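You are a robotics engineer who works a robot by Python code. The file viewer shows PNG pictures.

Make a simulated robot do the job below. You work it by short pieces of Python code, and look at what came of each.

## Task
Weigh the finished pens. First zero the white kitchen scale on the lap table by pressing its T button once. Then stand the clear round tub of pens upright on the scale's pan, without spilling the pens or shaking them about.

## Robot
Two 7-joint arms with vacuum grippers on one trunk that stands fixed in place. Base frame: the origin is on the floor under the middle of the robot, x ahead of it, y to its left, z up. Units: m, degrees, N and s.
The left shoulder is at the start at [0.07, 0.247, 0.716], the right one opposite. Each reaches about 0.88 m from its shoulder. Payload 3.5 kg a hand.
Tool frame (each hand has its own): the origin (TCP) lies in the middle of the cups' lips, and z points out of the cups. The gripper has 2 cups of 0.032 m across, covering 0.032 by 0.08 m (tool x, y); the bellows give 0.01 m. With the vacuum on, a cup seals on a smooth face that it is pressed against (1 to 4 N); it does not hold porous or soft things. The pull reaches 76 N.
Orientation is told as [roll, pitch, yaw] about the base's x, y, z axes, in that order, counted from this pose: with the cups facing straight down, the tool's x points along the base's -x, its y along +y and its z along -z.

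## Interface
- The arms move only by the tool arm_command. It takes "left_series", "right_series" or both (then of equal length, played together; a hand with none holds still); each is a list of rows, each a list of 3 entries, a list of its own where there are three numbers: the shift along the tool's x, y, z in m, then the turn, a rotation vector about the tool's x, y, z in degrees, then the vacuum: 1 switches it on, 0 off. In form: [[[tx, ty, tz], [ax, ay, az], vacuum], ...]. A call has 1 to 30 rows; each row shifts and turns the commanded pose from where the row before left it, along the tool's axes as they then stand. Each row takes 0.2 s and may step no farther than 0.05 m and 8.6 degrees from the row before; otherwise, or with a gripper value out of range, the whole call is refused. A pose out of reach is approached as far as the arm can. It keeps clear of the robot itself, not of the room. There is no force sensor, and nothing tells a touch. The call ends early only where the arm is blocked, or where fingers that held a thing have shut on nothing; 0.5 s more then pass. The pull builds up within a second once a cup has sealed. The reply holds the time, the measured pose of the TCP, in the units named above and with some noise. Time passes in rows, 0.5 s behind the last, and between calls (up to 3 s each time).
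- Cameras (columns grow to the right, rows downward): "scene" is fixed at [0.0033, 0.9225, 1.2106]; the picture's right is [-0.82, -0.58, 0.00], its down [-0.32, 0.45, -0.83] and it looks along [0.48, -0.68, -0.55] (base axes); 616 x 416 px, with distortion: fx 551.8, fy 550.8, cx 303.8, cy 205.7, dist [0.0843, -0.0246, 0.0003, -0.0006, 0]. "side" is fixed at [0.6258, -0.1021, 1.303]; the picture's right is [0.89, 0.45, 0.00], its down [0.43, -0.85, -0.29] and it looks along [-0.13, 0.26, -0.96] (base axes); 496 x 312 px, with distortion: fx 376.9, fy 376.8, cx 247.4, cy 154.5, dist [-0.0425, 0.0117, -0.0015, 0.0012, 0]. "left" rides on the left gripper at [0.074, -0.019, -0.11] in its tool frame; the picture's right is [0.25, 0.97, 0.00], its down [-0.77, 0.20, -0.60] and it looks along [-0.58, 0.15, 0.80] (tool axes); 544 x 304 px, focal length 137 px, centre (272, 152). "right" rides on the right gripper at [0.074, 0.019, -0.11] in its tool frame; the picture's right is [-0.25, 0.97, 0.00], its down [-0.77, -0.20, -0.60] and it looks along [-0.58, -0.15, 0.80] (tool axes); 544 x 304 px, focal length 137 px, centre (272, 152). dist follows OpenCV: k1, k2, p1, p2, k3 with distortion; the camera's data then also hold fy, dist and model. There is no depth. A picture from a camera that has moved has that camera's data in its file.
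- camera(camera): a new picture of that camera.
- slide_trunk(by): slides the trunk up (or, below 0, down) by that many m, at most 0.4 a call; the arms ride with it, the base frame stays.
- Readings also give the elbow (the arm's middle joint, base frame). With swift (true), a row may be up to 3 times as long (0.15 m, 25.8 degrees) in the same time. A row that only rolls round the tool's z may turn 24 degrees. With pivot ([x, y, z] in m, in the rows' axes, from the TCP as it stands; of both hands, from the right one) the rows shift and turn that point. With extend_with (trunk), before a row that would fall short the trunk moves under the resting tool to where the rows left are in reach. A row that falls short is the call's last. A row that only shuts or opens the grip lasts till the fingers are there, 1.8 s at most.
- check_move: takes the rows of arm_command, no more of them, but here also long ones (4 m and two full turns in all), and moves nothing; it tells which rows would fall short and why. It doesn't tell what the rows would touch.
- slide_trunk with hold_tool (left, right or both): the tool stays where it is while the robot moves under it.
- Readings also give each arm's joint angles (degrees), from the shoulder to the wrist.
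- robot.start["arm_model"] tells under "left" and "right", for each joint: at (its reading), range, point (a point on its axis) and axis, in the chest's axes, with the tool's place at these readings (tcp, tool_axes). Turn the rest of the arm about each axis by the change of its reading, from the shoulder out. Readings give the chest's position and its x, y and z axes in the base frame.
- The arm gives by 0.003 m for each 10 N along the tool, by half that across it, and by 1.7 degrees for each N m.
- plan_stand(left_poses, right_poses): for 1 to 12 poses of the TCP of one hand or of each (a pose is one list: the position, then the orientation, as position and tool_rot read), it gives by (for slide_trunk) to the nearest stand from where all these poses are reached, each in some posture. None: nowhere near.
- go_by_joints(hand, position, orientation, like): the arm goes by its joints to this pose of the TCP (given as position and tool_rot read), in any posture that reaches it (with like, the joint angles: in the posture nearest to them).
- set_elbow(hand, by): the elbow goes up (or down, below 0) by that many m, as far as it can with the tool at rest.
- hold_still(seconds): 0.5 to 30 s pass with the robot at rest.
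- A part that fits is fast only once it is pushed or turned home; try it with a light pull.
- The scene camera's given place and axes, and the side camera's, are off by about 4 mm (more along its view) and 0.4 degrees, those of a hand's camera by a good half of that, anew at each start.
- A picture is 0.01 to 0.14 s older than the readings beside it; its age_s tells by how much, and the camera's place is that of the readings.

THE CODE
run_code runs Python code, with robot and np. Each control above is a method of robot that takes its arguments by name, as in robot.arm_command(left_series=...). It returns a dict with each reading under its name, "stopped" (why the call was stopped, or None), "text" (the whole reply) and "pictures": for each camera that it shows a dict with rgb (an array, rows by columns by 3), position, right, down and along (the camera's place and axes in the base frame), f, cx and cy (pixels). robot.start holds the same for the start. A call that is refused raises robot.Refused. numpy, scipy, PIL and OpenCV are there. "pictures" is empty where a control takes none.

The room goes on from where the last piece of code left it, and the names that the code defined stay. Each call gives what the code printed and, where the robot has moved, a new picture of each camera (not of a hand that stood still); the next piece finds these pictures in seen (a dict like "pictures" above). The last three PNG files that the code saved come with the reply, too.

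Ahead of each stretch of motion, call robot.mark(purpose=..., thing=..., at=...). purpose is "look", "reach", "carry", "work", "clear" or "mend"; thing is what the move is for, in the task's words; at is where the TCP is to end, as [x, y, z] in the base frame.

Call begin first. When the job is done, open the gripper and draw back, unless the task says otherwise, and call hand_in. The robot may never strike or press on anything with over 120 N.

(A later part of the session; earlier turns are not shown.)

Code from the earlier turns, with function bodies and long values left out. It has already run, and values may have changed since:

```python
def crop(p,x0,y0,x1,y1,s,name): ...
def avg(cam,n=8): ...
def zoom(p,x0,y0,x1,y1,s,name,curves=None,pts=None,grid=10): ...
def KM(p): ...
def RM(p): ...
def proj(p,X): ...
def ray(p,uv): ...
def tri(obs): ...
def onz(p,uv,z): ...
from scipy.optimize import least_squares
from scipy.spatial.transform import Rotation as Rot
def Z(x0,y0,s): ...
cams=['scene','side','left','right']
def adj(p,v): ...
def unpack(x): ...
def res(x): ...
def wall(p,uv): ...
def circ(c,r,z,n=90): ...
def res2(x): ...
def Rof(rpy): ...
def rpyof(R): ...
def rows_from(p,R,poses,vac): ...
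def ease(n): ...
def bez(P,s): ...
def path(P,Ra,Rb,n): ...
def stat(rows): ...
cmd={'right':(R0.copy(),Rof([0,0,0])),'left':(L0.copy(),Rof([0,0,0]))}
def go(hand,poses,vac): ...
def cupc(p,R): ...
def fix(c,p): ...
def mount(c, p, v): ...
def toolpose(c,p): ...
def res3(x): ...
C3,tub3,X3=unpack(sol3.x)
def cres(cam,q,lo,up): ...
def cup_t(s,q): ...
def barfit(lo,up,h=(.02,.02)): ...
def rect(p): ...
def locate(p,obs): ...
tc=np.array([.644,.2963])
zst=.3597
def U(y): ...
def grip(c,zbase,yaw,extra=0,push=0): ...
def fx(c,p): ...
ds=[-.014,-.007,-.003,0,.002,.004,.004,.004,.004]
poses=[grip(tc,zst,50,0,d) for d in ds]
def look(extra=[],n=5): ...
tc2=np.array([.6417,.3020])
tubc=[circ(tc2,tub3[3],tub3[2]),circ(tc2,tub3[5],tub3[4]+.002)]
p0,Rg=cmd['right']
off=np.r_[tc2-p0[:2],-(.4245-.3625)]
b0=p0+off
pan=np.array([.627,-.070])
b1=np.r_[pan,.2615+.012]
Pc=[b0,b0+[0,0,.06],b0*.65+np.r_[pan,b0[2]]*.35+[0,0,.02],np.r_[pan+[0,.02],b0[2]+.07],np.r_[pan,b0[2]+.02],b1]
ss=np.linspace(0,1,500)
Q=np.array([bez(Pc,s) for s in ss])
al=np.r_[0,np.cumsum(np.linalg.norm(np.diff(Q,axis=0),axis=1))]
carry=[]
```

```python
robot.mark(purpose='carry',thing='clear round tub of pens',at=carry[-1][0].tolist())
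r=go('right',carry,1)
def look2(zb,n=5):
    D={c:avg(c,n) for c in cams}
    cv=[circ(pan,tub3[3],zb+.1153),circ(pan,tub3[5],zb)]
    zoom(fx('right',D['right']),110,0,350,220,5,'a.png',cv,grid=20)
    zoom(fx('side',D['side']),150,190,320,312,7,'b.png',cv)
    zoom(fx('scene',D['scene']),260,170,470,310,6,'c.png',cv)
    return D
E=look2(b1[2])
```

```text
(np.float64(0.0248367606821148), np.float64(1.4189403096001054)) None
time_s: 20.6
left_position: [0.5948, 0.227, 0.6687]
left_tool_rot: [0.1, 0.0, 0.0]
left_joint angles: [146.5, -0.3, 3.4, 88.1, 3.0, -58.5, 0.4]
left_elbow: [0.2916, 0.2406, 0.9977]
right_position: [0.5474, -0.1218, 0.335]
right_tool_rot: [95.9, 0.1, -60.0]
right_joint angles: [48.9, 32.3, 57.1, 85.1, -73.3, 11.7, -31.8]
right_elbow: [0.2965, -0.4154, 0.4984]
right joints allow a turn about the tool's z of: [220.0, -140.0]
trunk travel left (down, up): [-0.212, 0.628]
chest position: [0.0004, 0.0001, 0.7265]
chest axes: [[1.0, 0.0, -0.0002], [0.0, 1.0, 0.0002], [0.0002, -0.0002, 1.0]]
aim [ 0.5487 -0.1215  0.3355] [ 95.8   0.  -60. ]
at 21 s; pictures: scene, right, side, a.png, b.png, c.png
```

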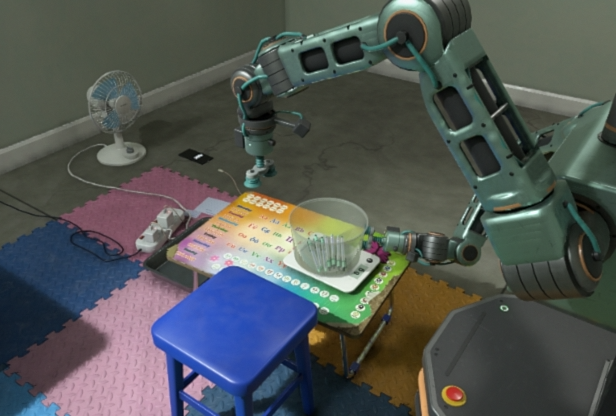

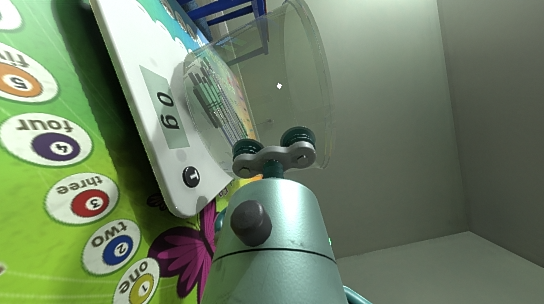

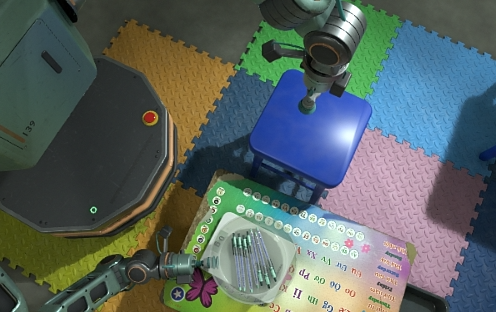

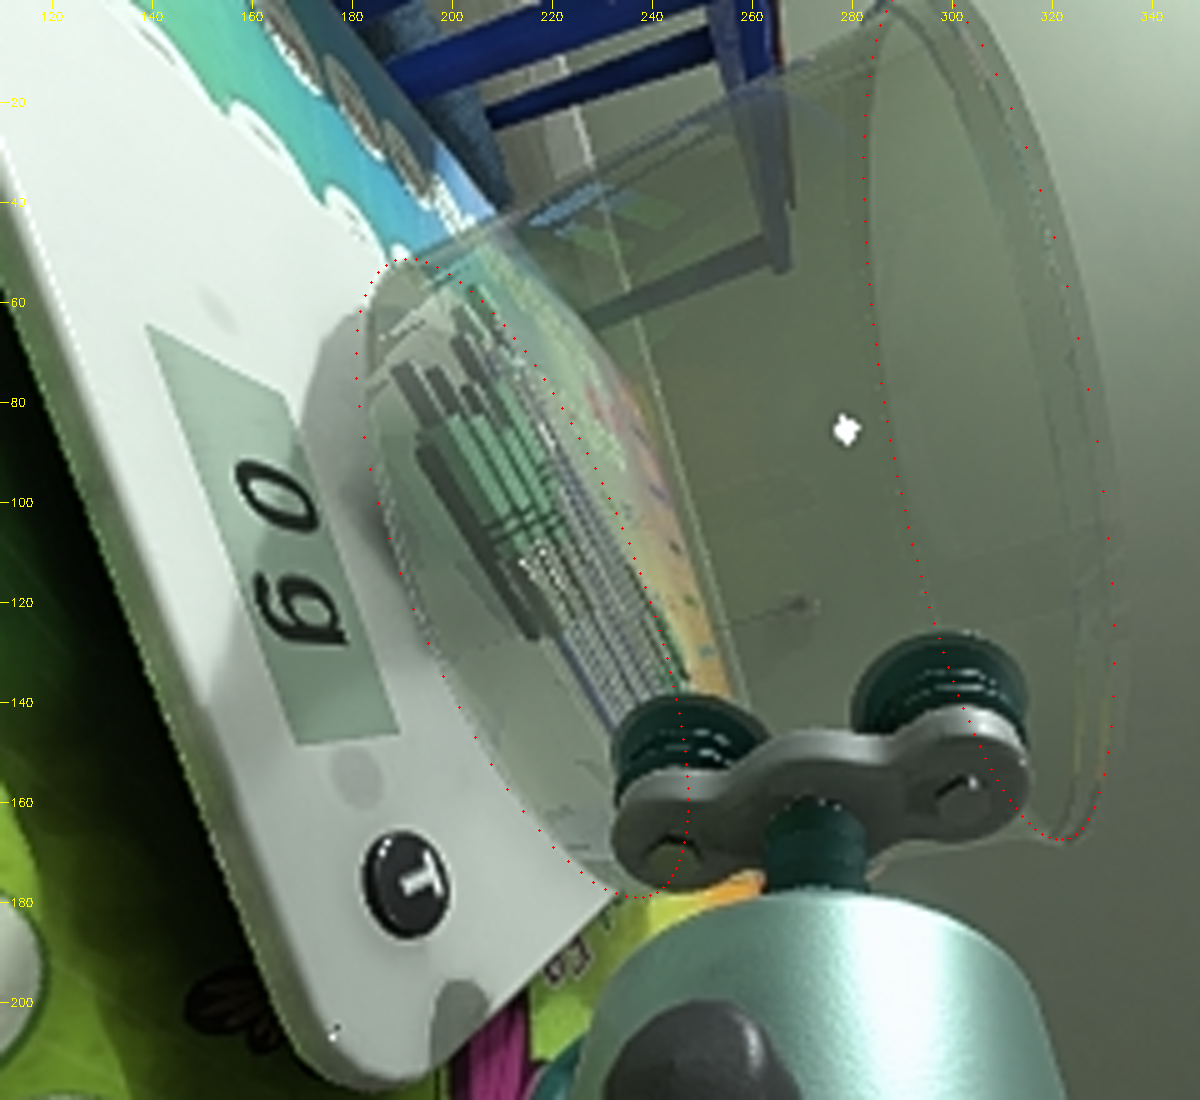

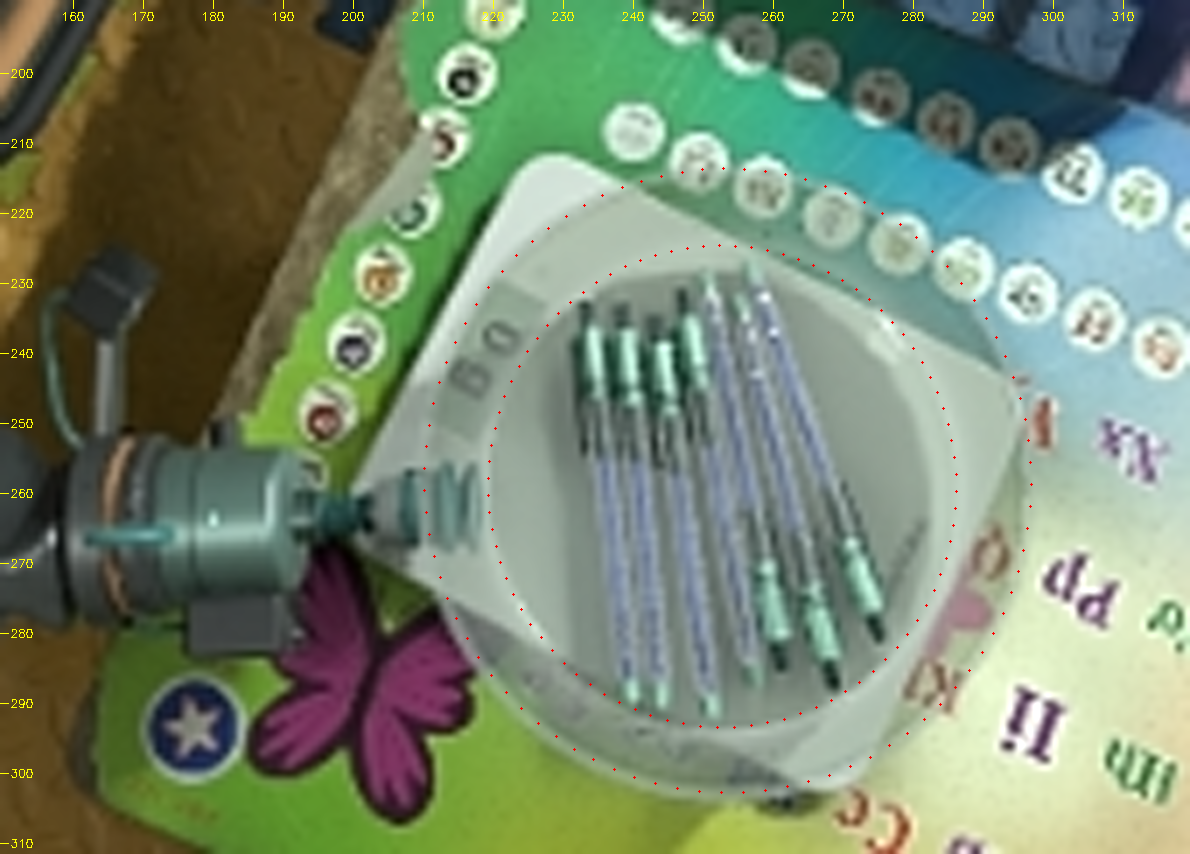

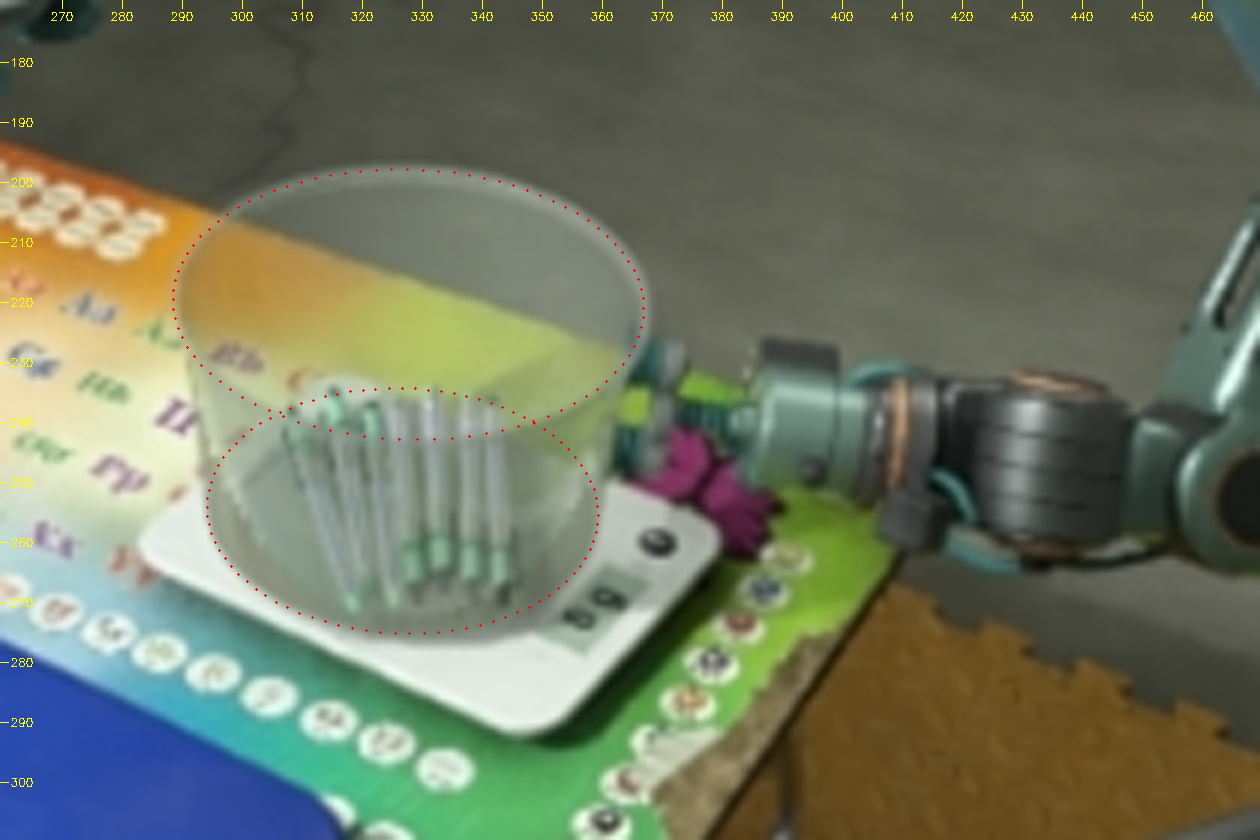

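```python
ze=Z(110,0,5)
obs=[ze(*o) for o in [(296,745),(400,734),(283,393),(146,323)]]
pl=locate(E['right'],obs)
print([ (proj(pl,X3[i+1])[0]-o).round(1) for i,o in enumerate(obs)])
zd=Z(170,0,5)
bp=[zd(*o) for o in [(67,360),(75,470),(110,590),(160,705),(230,815),(300,875),(85,275),(120,264)]]
rp=[zd(*o) for o in [(574,200),(580,350),(600,490),(630,600),(590,40)]]
rp2=[zd(*o) for o in [(705,80),(760,230),(800,400),(820,600),(810,770),(770,838)]]
def cr(p,c,r,z,pts):
    uv=proj(p,circ(c,r,z,721)); e=[]
    for w in pts:
        j=min(np.argmin(((uv-w)**2).sum(1)),719); tg=uv[j+1]-uv[j]; tg/=np.linalg.norm(tg); d=w-uv[j]; e.append(tg[0]*d[1]-tg[1]*d[0])
    return np.array(e)
s_=least_squares(lambda v:np.r_[cr(pl,v,v[3],v[2],bp)/.5,cr(pl,v,.1017,v[4],rp+rp2)/.8,(v[3]-.088)/.001],[.627,-.07,.2735,.088,.389],x_scale=.001)
print(s_.x.round(4),s_.fun.round(1),'gap',s_.x[2]-.2621)
```

```text
[ 0.0007  0.0001 -0.0033]
[array([ 0., -0.]), array([-0.,  0.]), array([0.3, 0.3]), array([-0.3, -0.2])]
[ 0.6301 -0.0696  0.2698  0.0882  0.3877] [-1.7  0.5  0.7  1.   0.7 -2.   0.5  0.5  1.  -0.3 -1.2 -0.4  1.   0.3
  0.2 -0.3  0.1 -0.1 -0.9  0.2] gap 0.0077226468985160945
at 21 s; pictures: none, as the robot has not moved
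```

```python
p0,Rq=cmd['right']
robot.mark(purpose='carry',thing='clear round tub of pens',at=(p0-[0,0,.0095]).tolist())
r=go('right',[(p0-[0,0,d],Rq) for d in (.002,.005,.007,.0085,.0095)],1)
E2=look2(.264)
```

```text
(np.float64(0.0030000000000000027), np.float64(0.0)) None
time_s: 21.9
left_position: [0.5944, 0.2271, 0.6691]
left_tool_rot: [0.1, 0.0, 0.0]
left_joint angles: [146.5, -0.3, 3.4, 88.1, 3.0, -58.4, 0.4]
left_elbow: [0.2916, 0.2406, 0.9977]
right_position: [0.5474, -0.121, 0.3273]
right_tool_rot: [96.2, 0.3, -60.1]
right_joint angles: [48.0, 31.5, 57.2, 83.0, -73.7, 11.1, -30.7]
right_elbow: [0.2966, -0.4129, 0.4926]
right joints allow a turn about the tool's z of: [220.0, -140.0]
trunk travel left (down, up): [-0.212, 0.628]
chest position: [-0.0001, 0.0001, 0.7266]
chest axes: [[1.0, -0.0001, 0.0005], [0.0001, 1.0, 0.0001], [-0.0005, -0.0001, 1.0]]
aim [ 0.5487 -0.1215  0.326 ] [ 95.8   0.  -60. ]
at 22 s; pictures: scene, right, side, a.png, b.png, c.png
```

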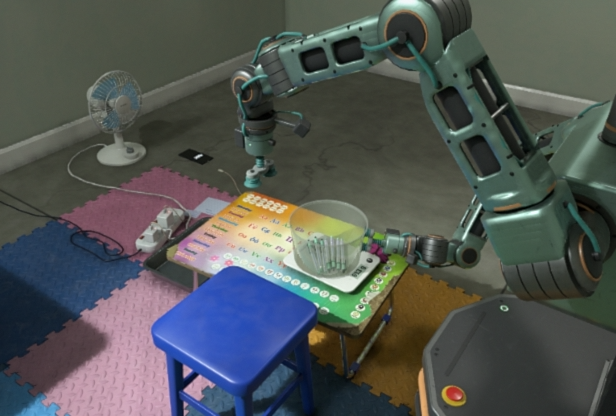

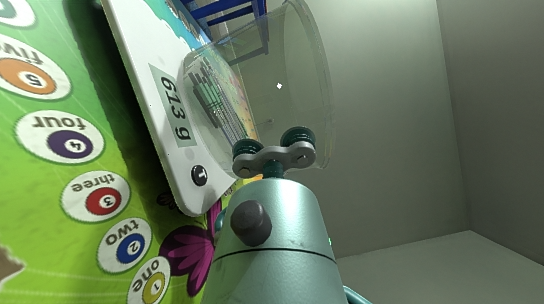

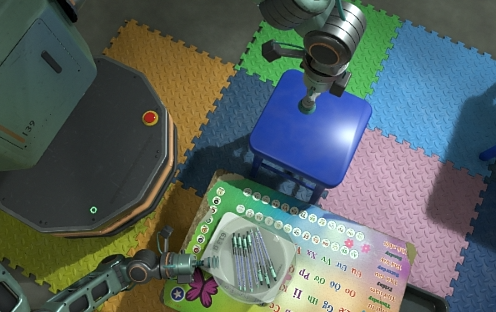

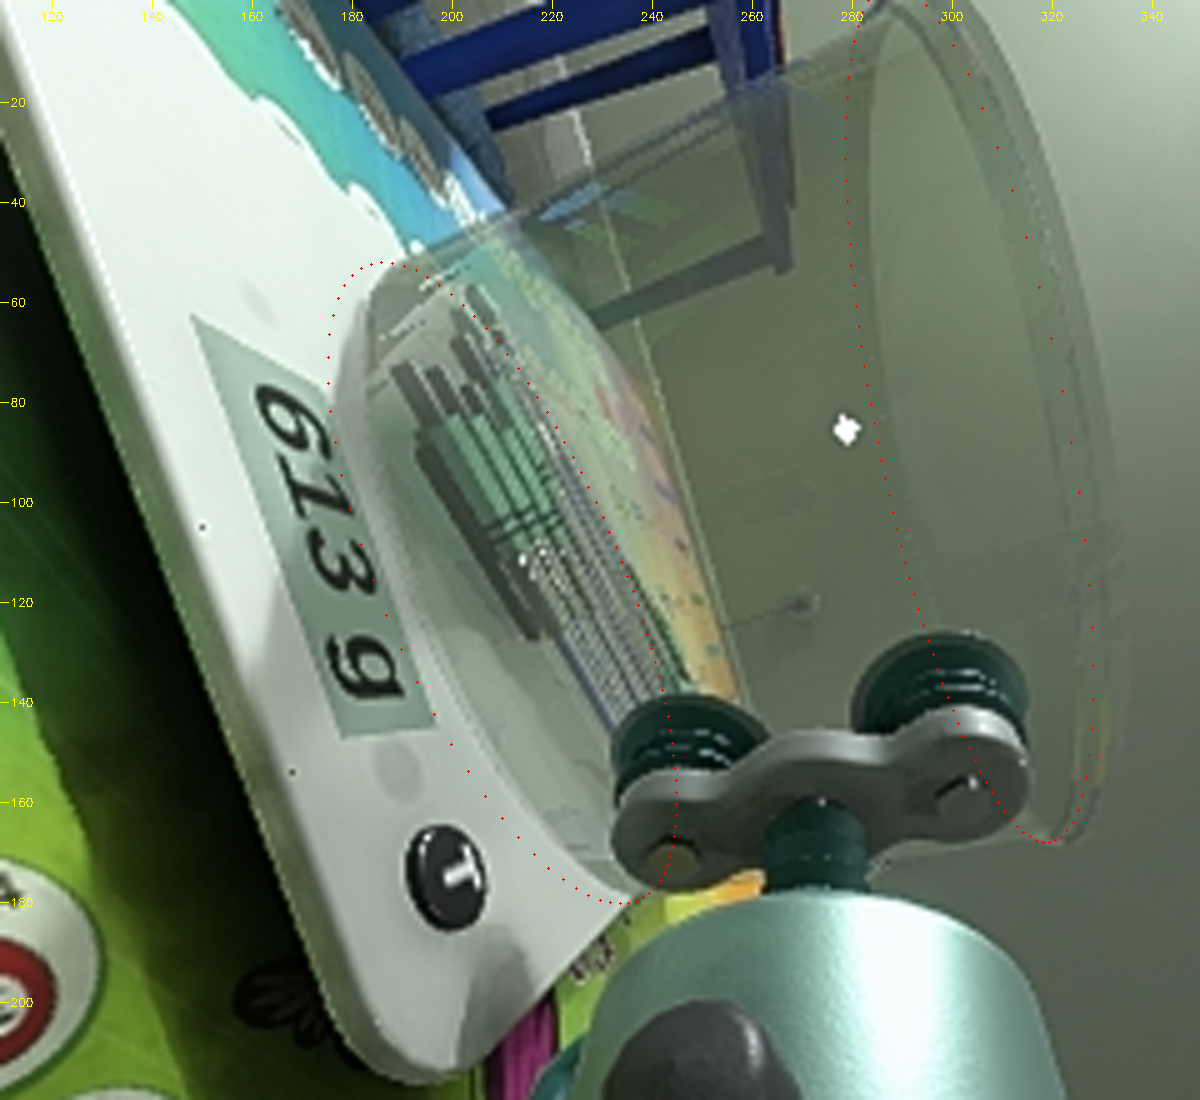

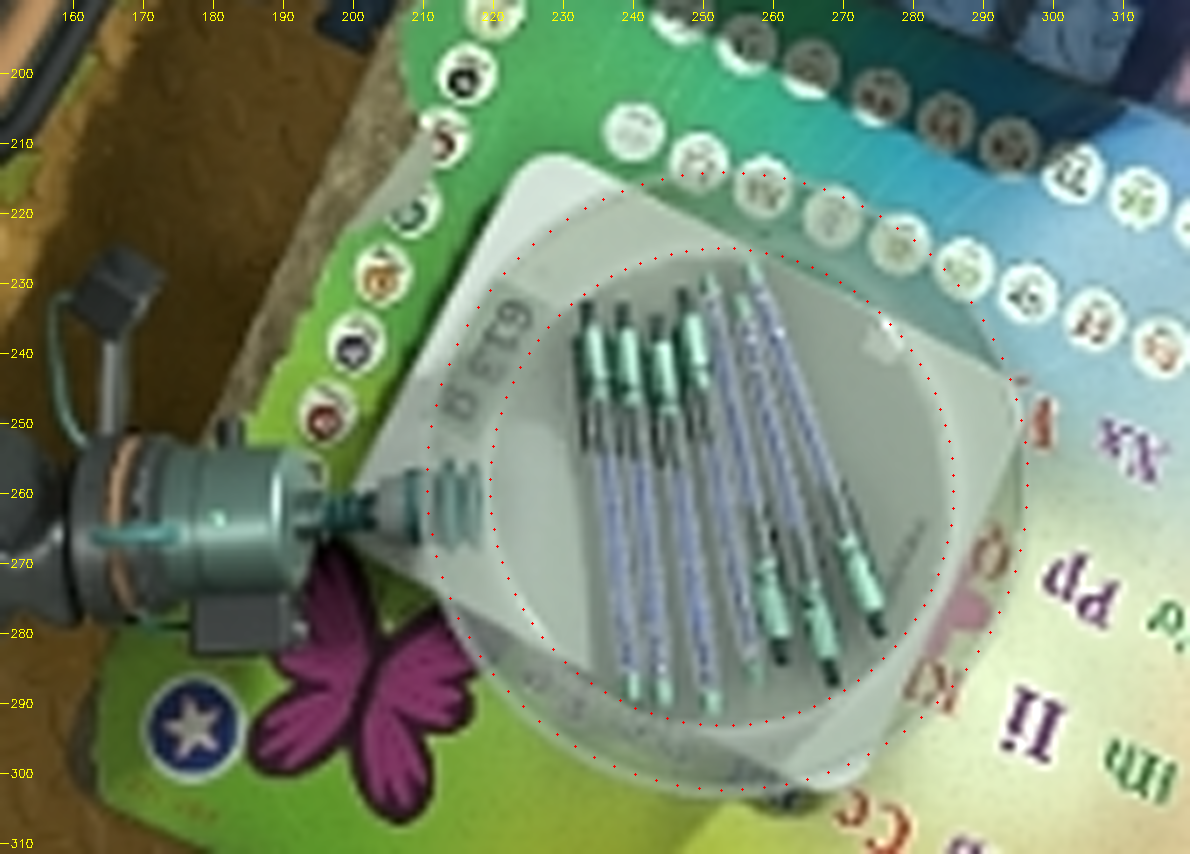

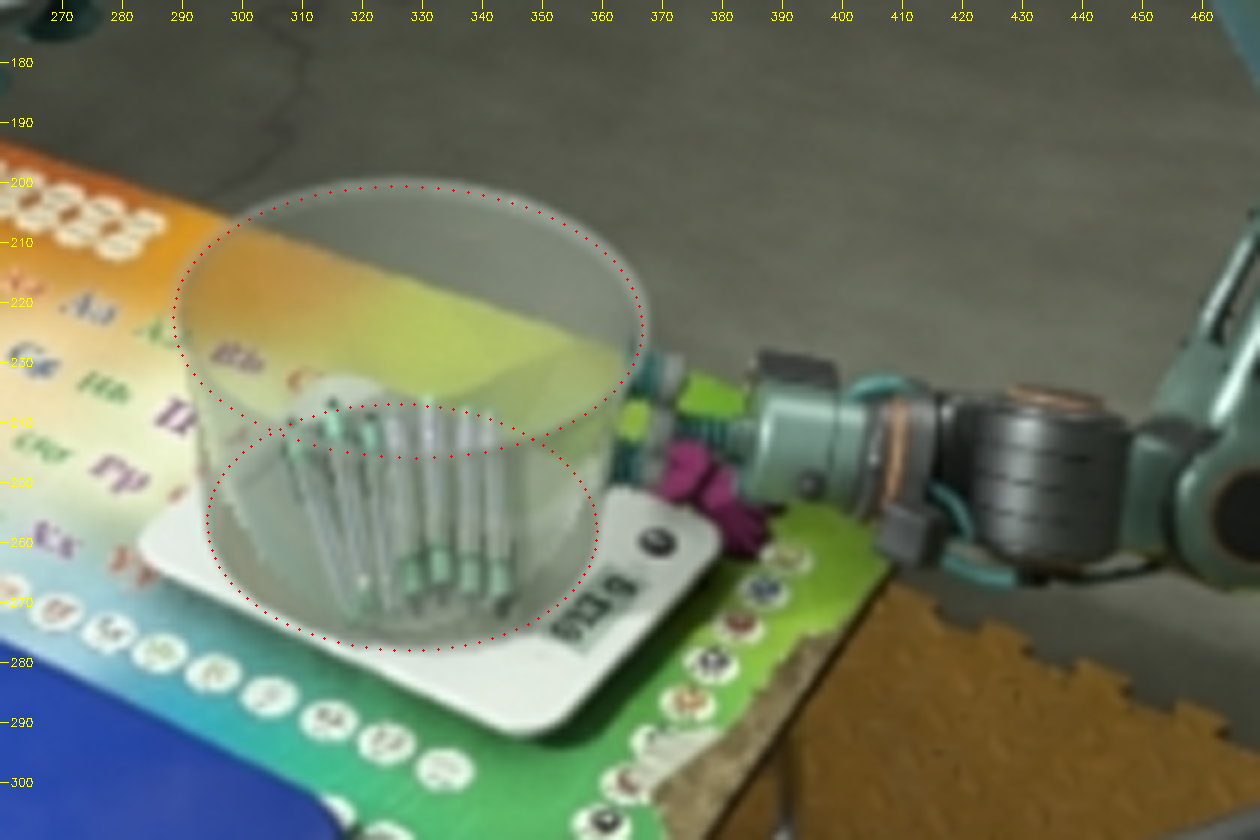

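```python
p0,Rq=cmd['right']
pe=p0-U(30)*.08+[0,0,.12]
poses=[(p0,Rq)]*4+[(p0-U(30)*.003,Rq)]+path([p0-U(30)*.006,p0-U(30)*.06+[0,0,.005],pe],Rq,Rof([80,0,-60]),8)
print(robot.check_move(right_series=rows_from(*cmd['right'],poses,0))['text'])
robot.mark(purpose='clear',thing='clear round tub of pens',at=pe.tolist())
r=go('right',poses,0)
F={c:avg(c,5) for c in cams}
cv=[circ(pan,tub3[3],.2645+.1153),circ(pan,tub3[5],.2645)]
zoom(F['right'],80,20,300,200,5,'a.png',grid=0)
zoom(fx('side',F['side']),150,190,320,312,7,'b.png',cv)
zoom(fx('scene',F['scene']),260,170,430,310,7,'c.png')
```

```text
every row is in reach
(np.float64(0.03054371595996378), np.float64(3.023199115684214)) None
time_s: 25.5
left_position: [0.5948, 0.227, 0.6687]
left_tool_rot: [0.1, 0.0, 0.0]
left_joint angles: [146.5, -0.3, 3.4, 88.0, 3.0, -58.5, 0.4]
left_elbow: [0.2916, 0.2406, 0.9977]
right_position: [0.4773, -0.1601, 0.4452]
right_tool_rot: [80.1, -0.2, -59.9]
right_joint angles: [63.4, 54.8, 53.8, 128.7, -58.9, 28.0, -47.1]
right_elbow: [0.2629, -0.5245, 0.5981]
right joints allow a turn about the tool's z of: [220.0, -120.0]
trunk travel left (down, up): [-0.212, 0.628]
chest position: [0.0003, 0.0001, 0.7265]
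chest axes: [[1.0, 0.0, -0.0002], [0.0, 1.0, 0.0001], [0.0002, -0.0001, 1.0]]
aim [ 0.4794 -0.1615  0.446 ] [ 80.   0. -60.]
at 25 s; pictures: scene, right, side, a.png, b.png, c.png
```

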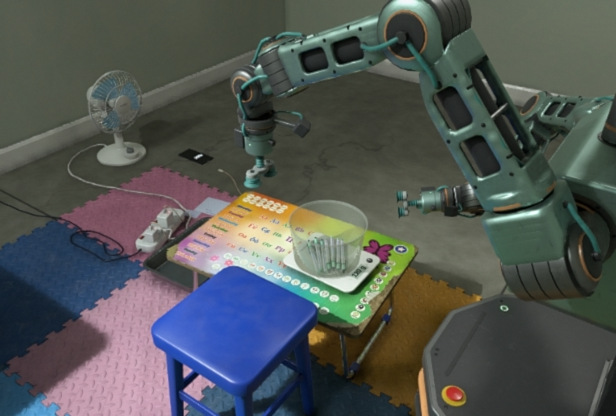

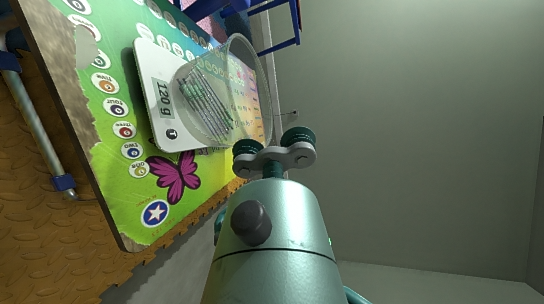

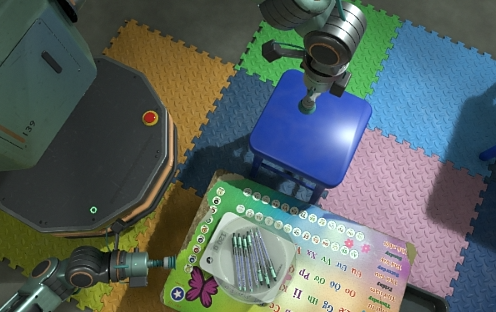

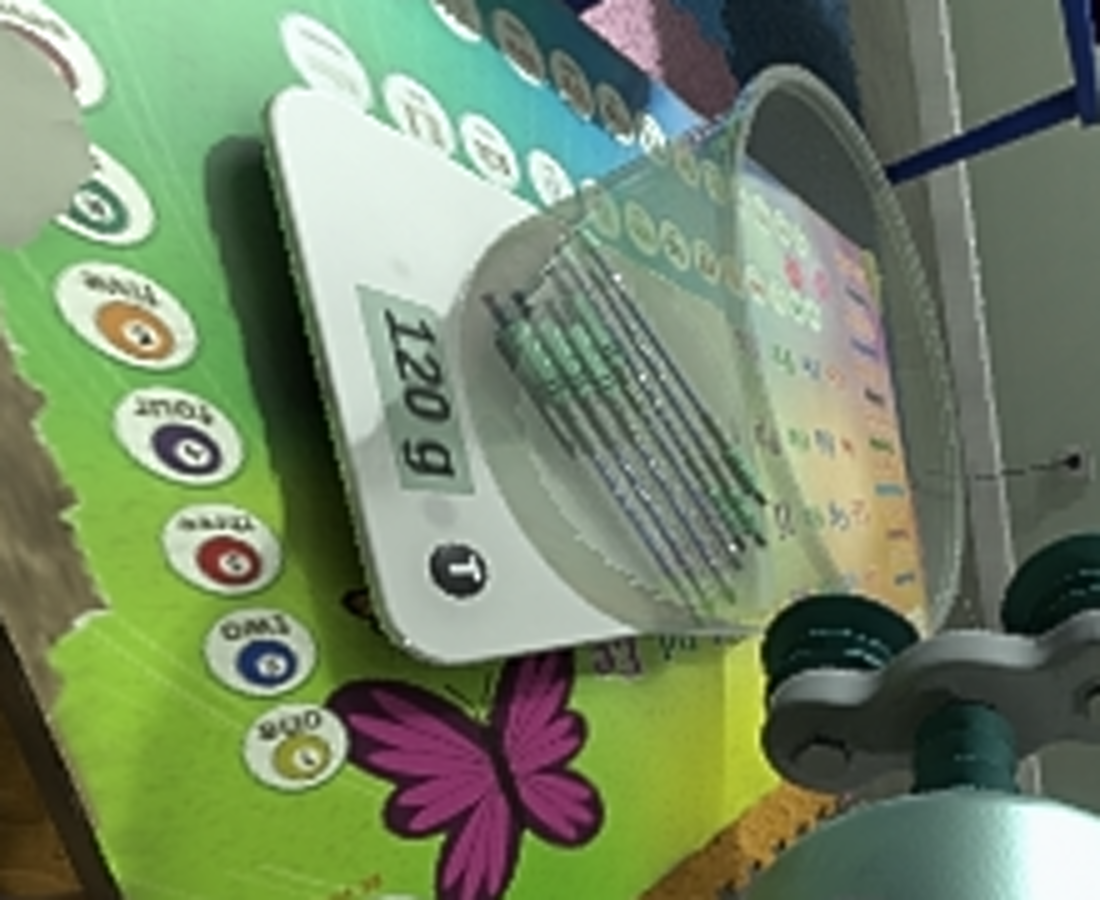

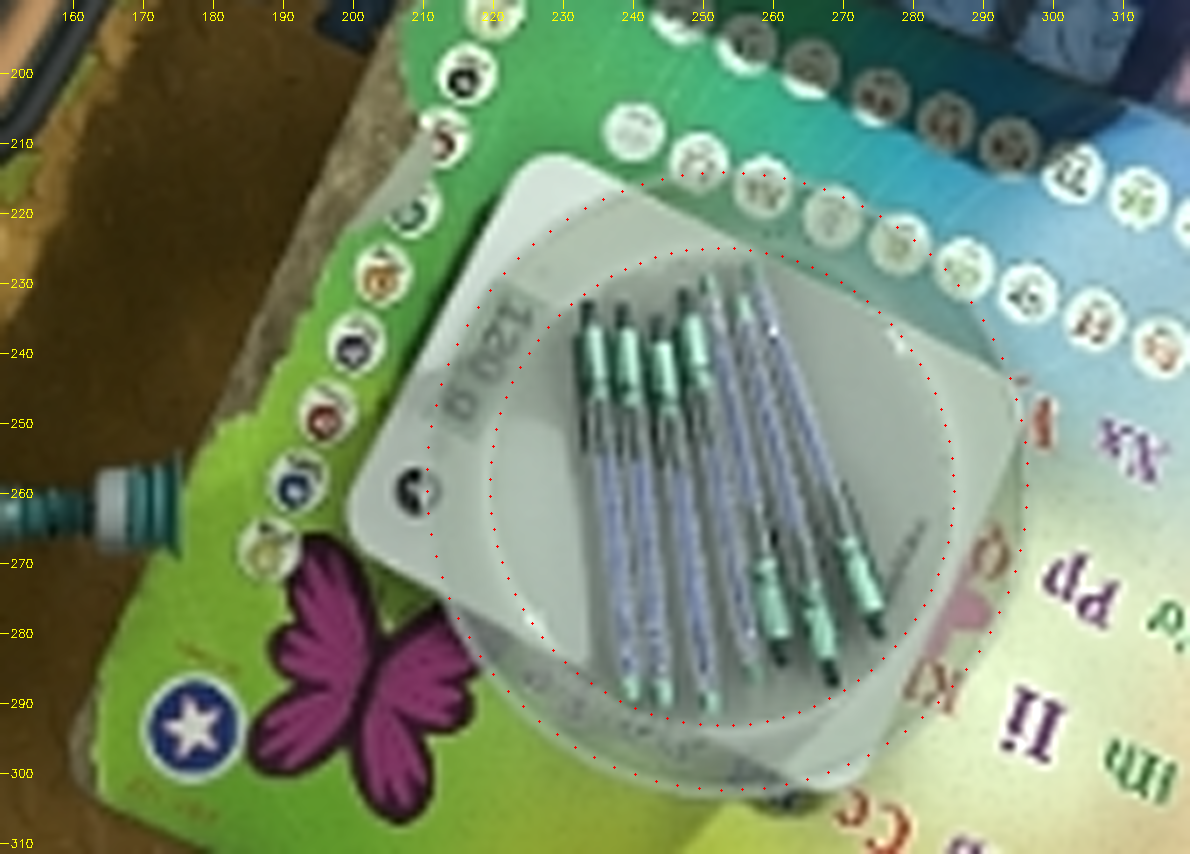

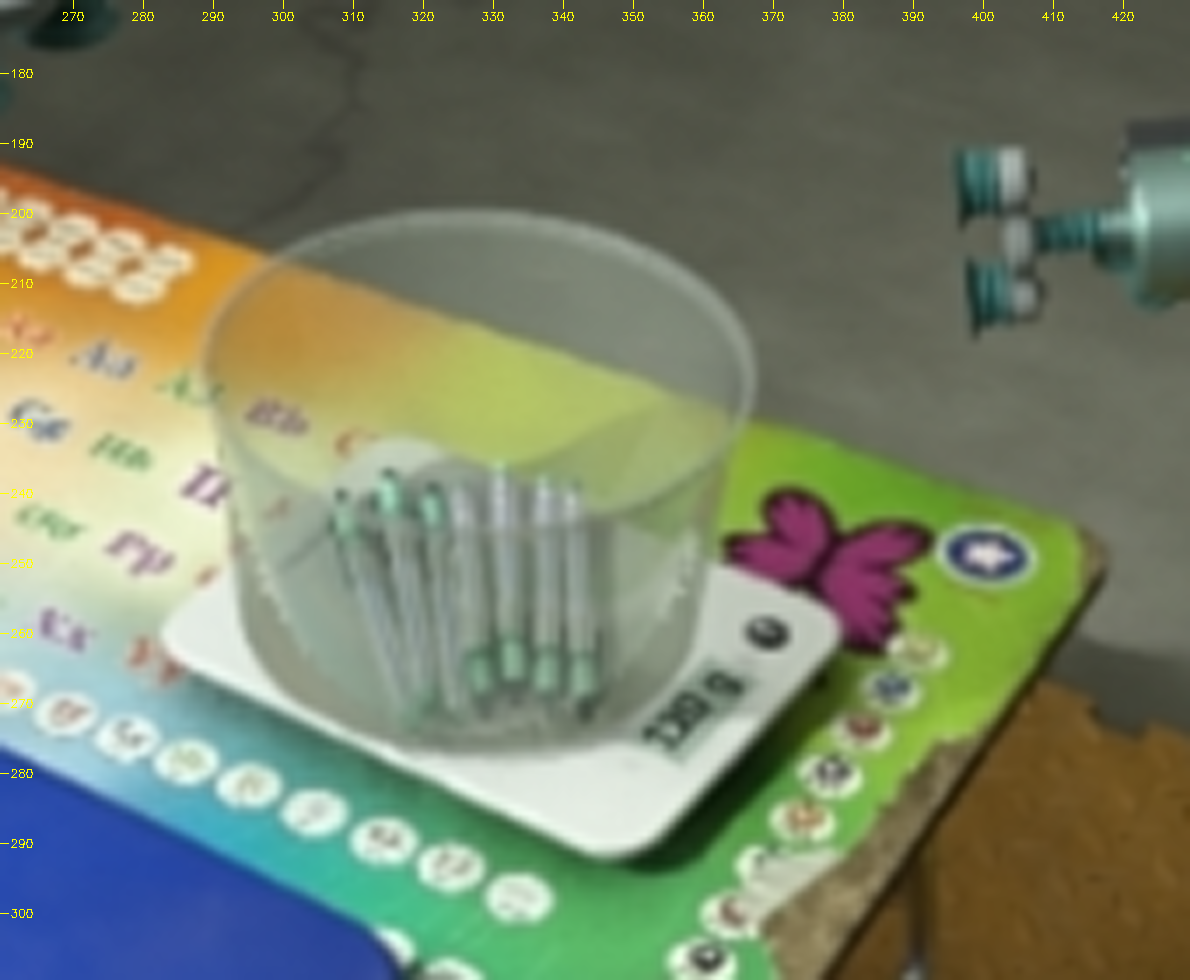

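Request:
hand_in()

```text
Handed in.
```

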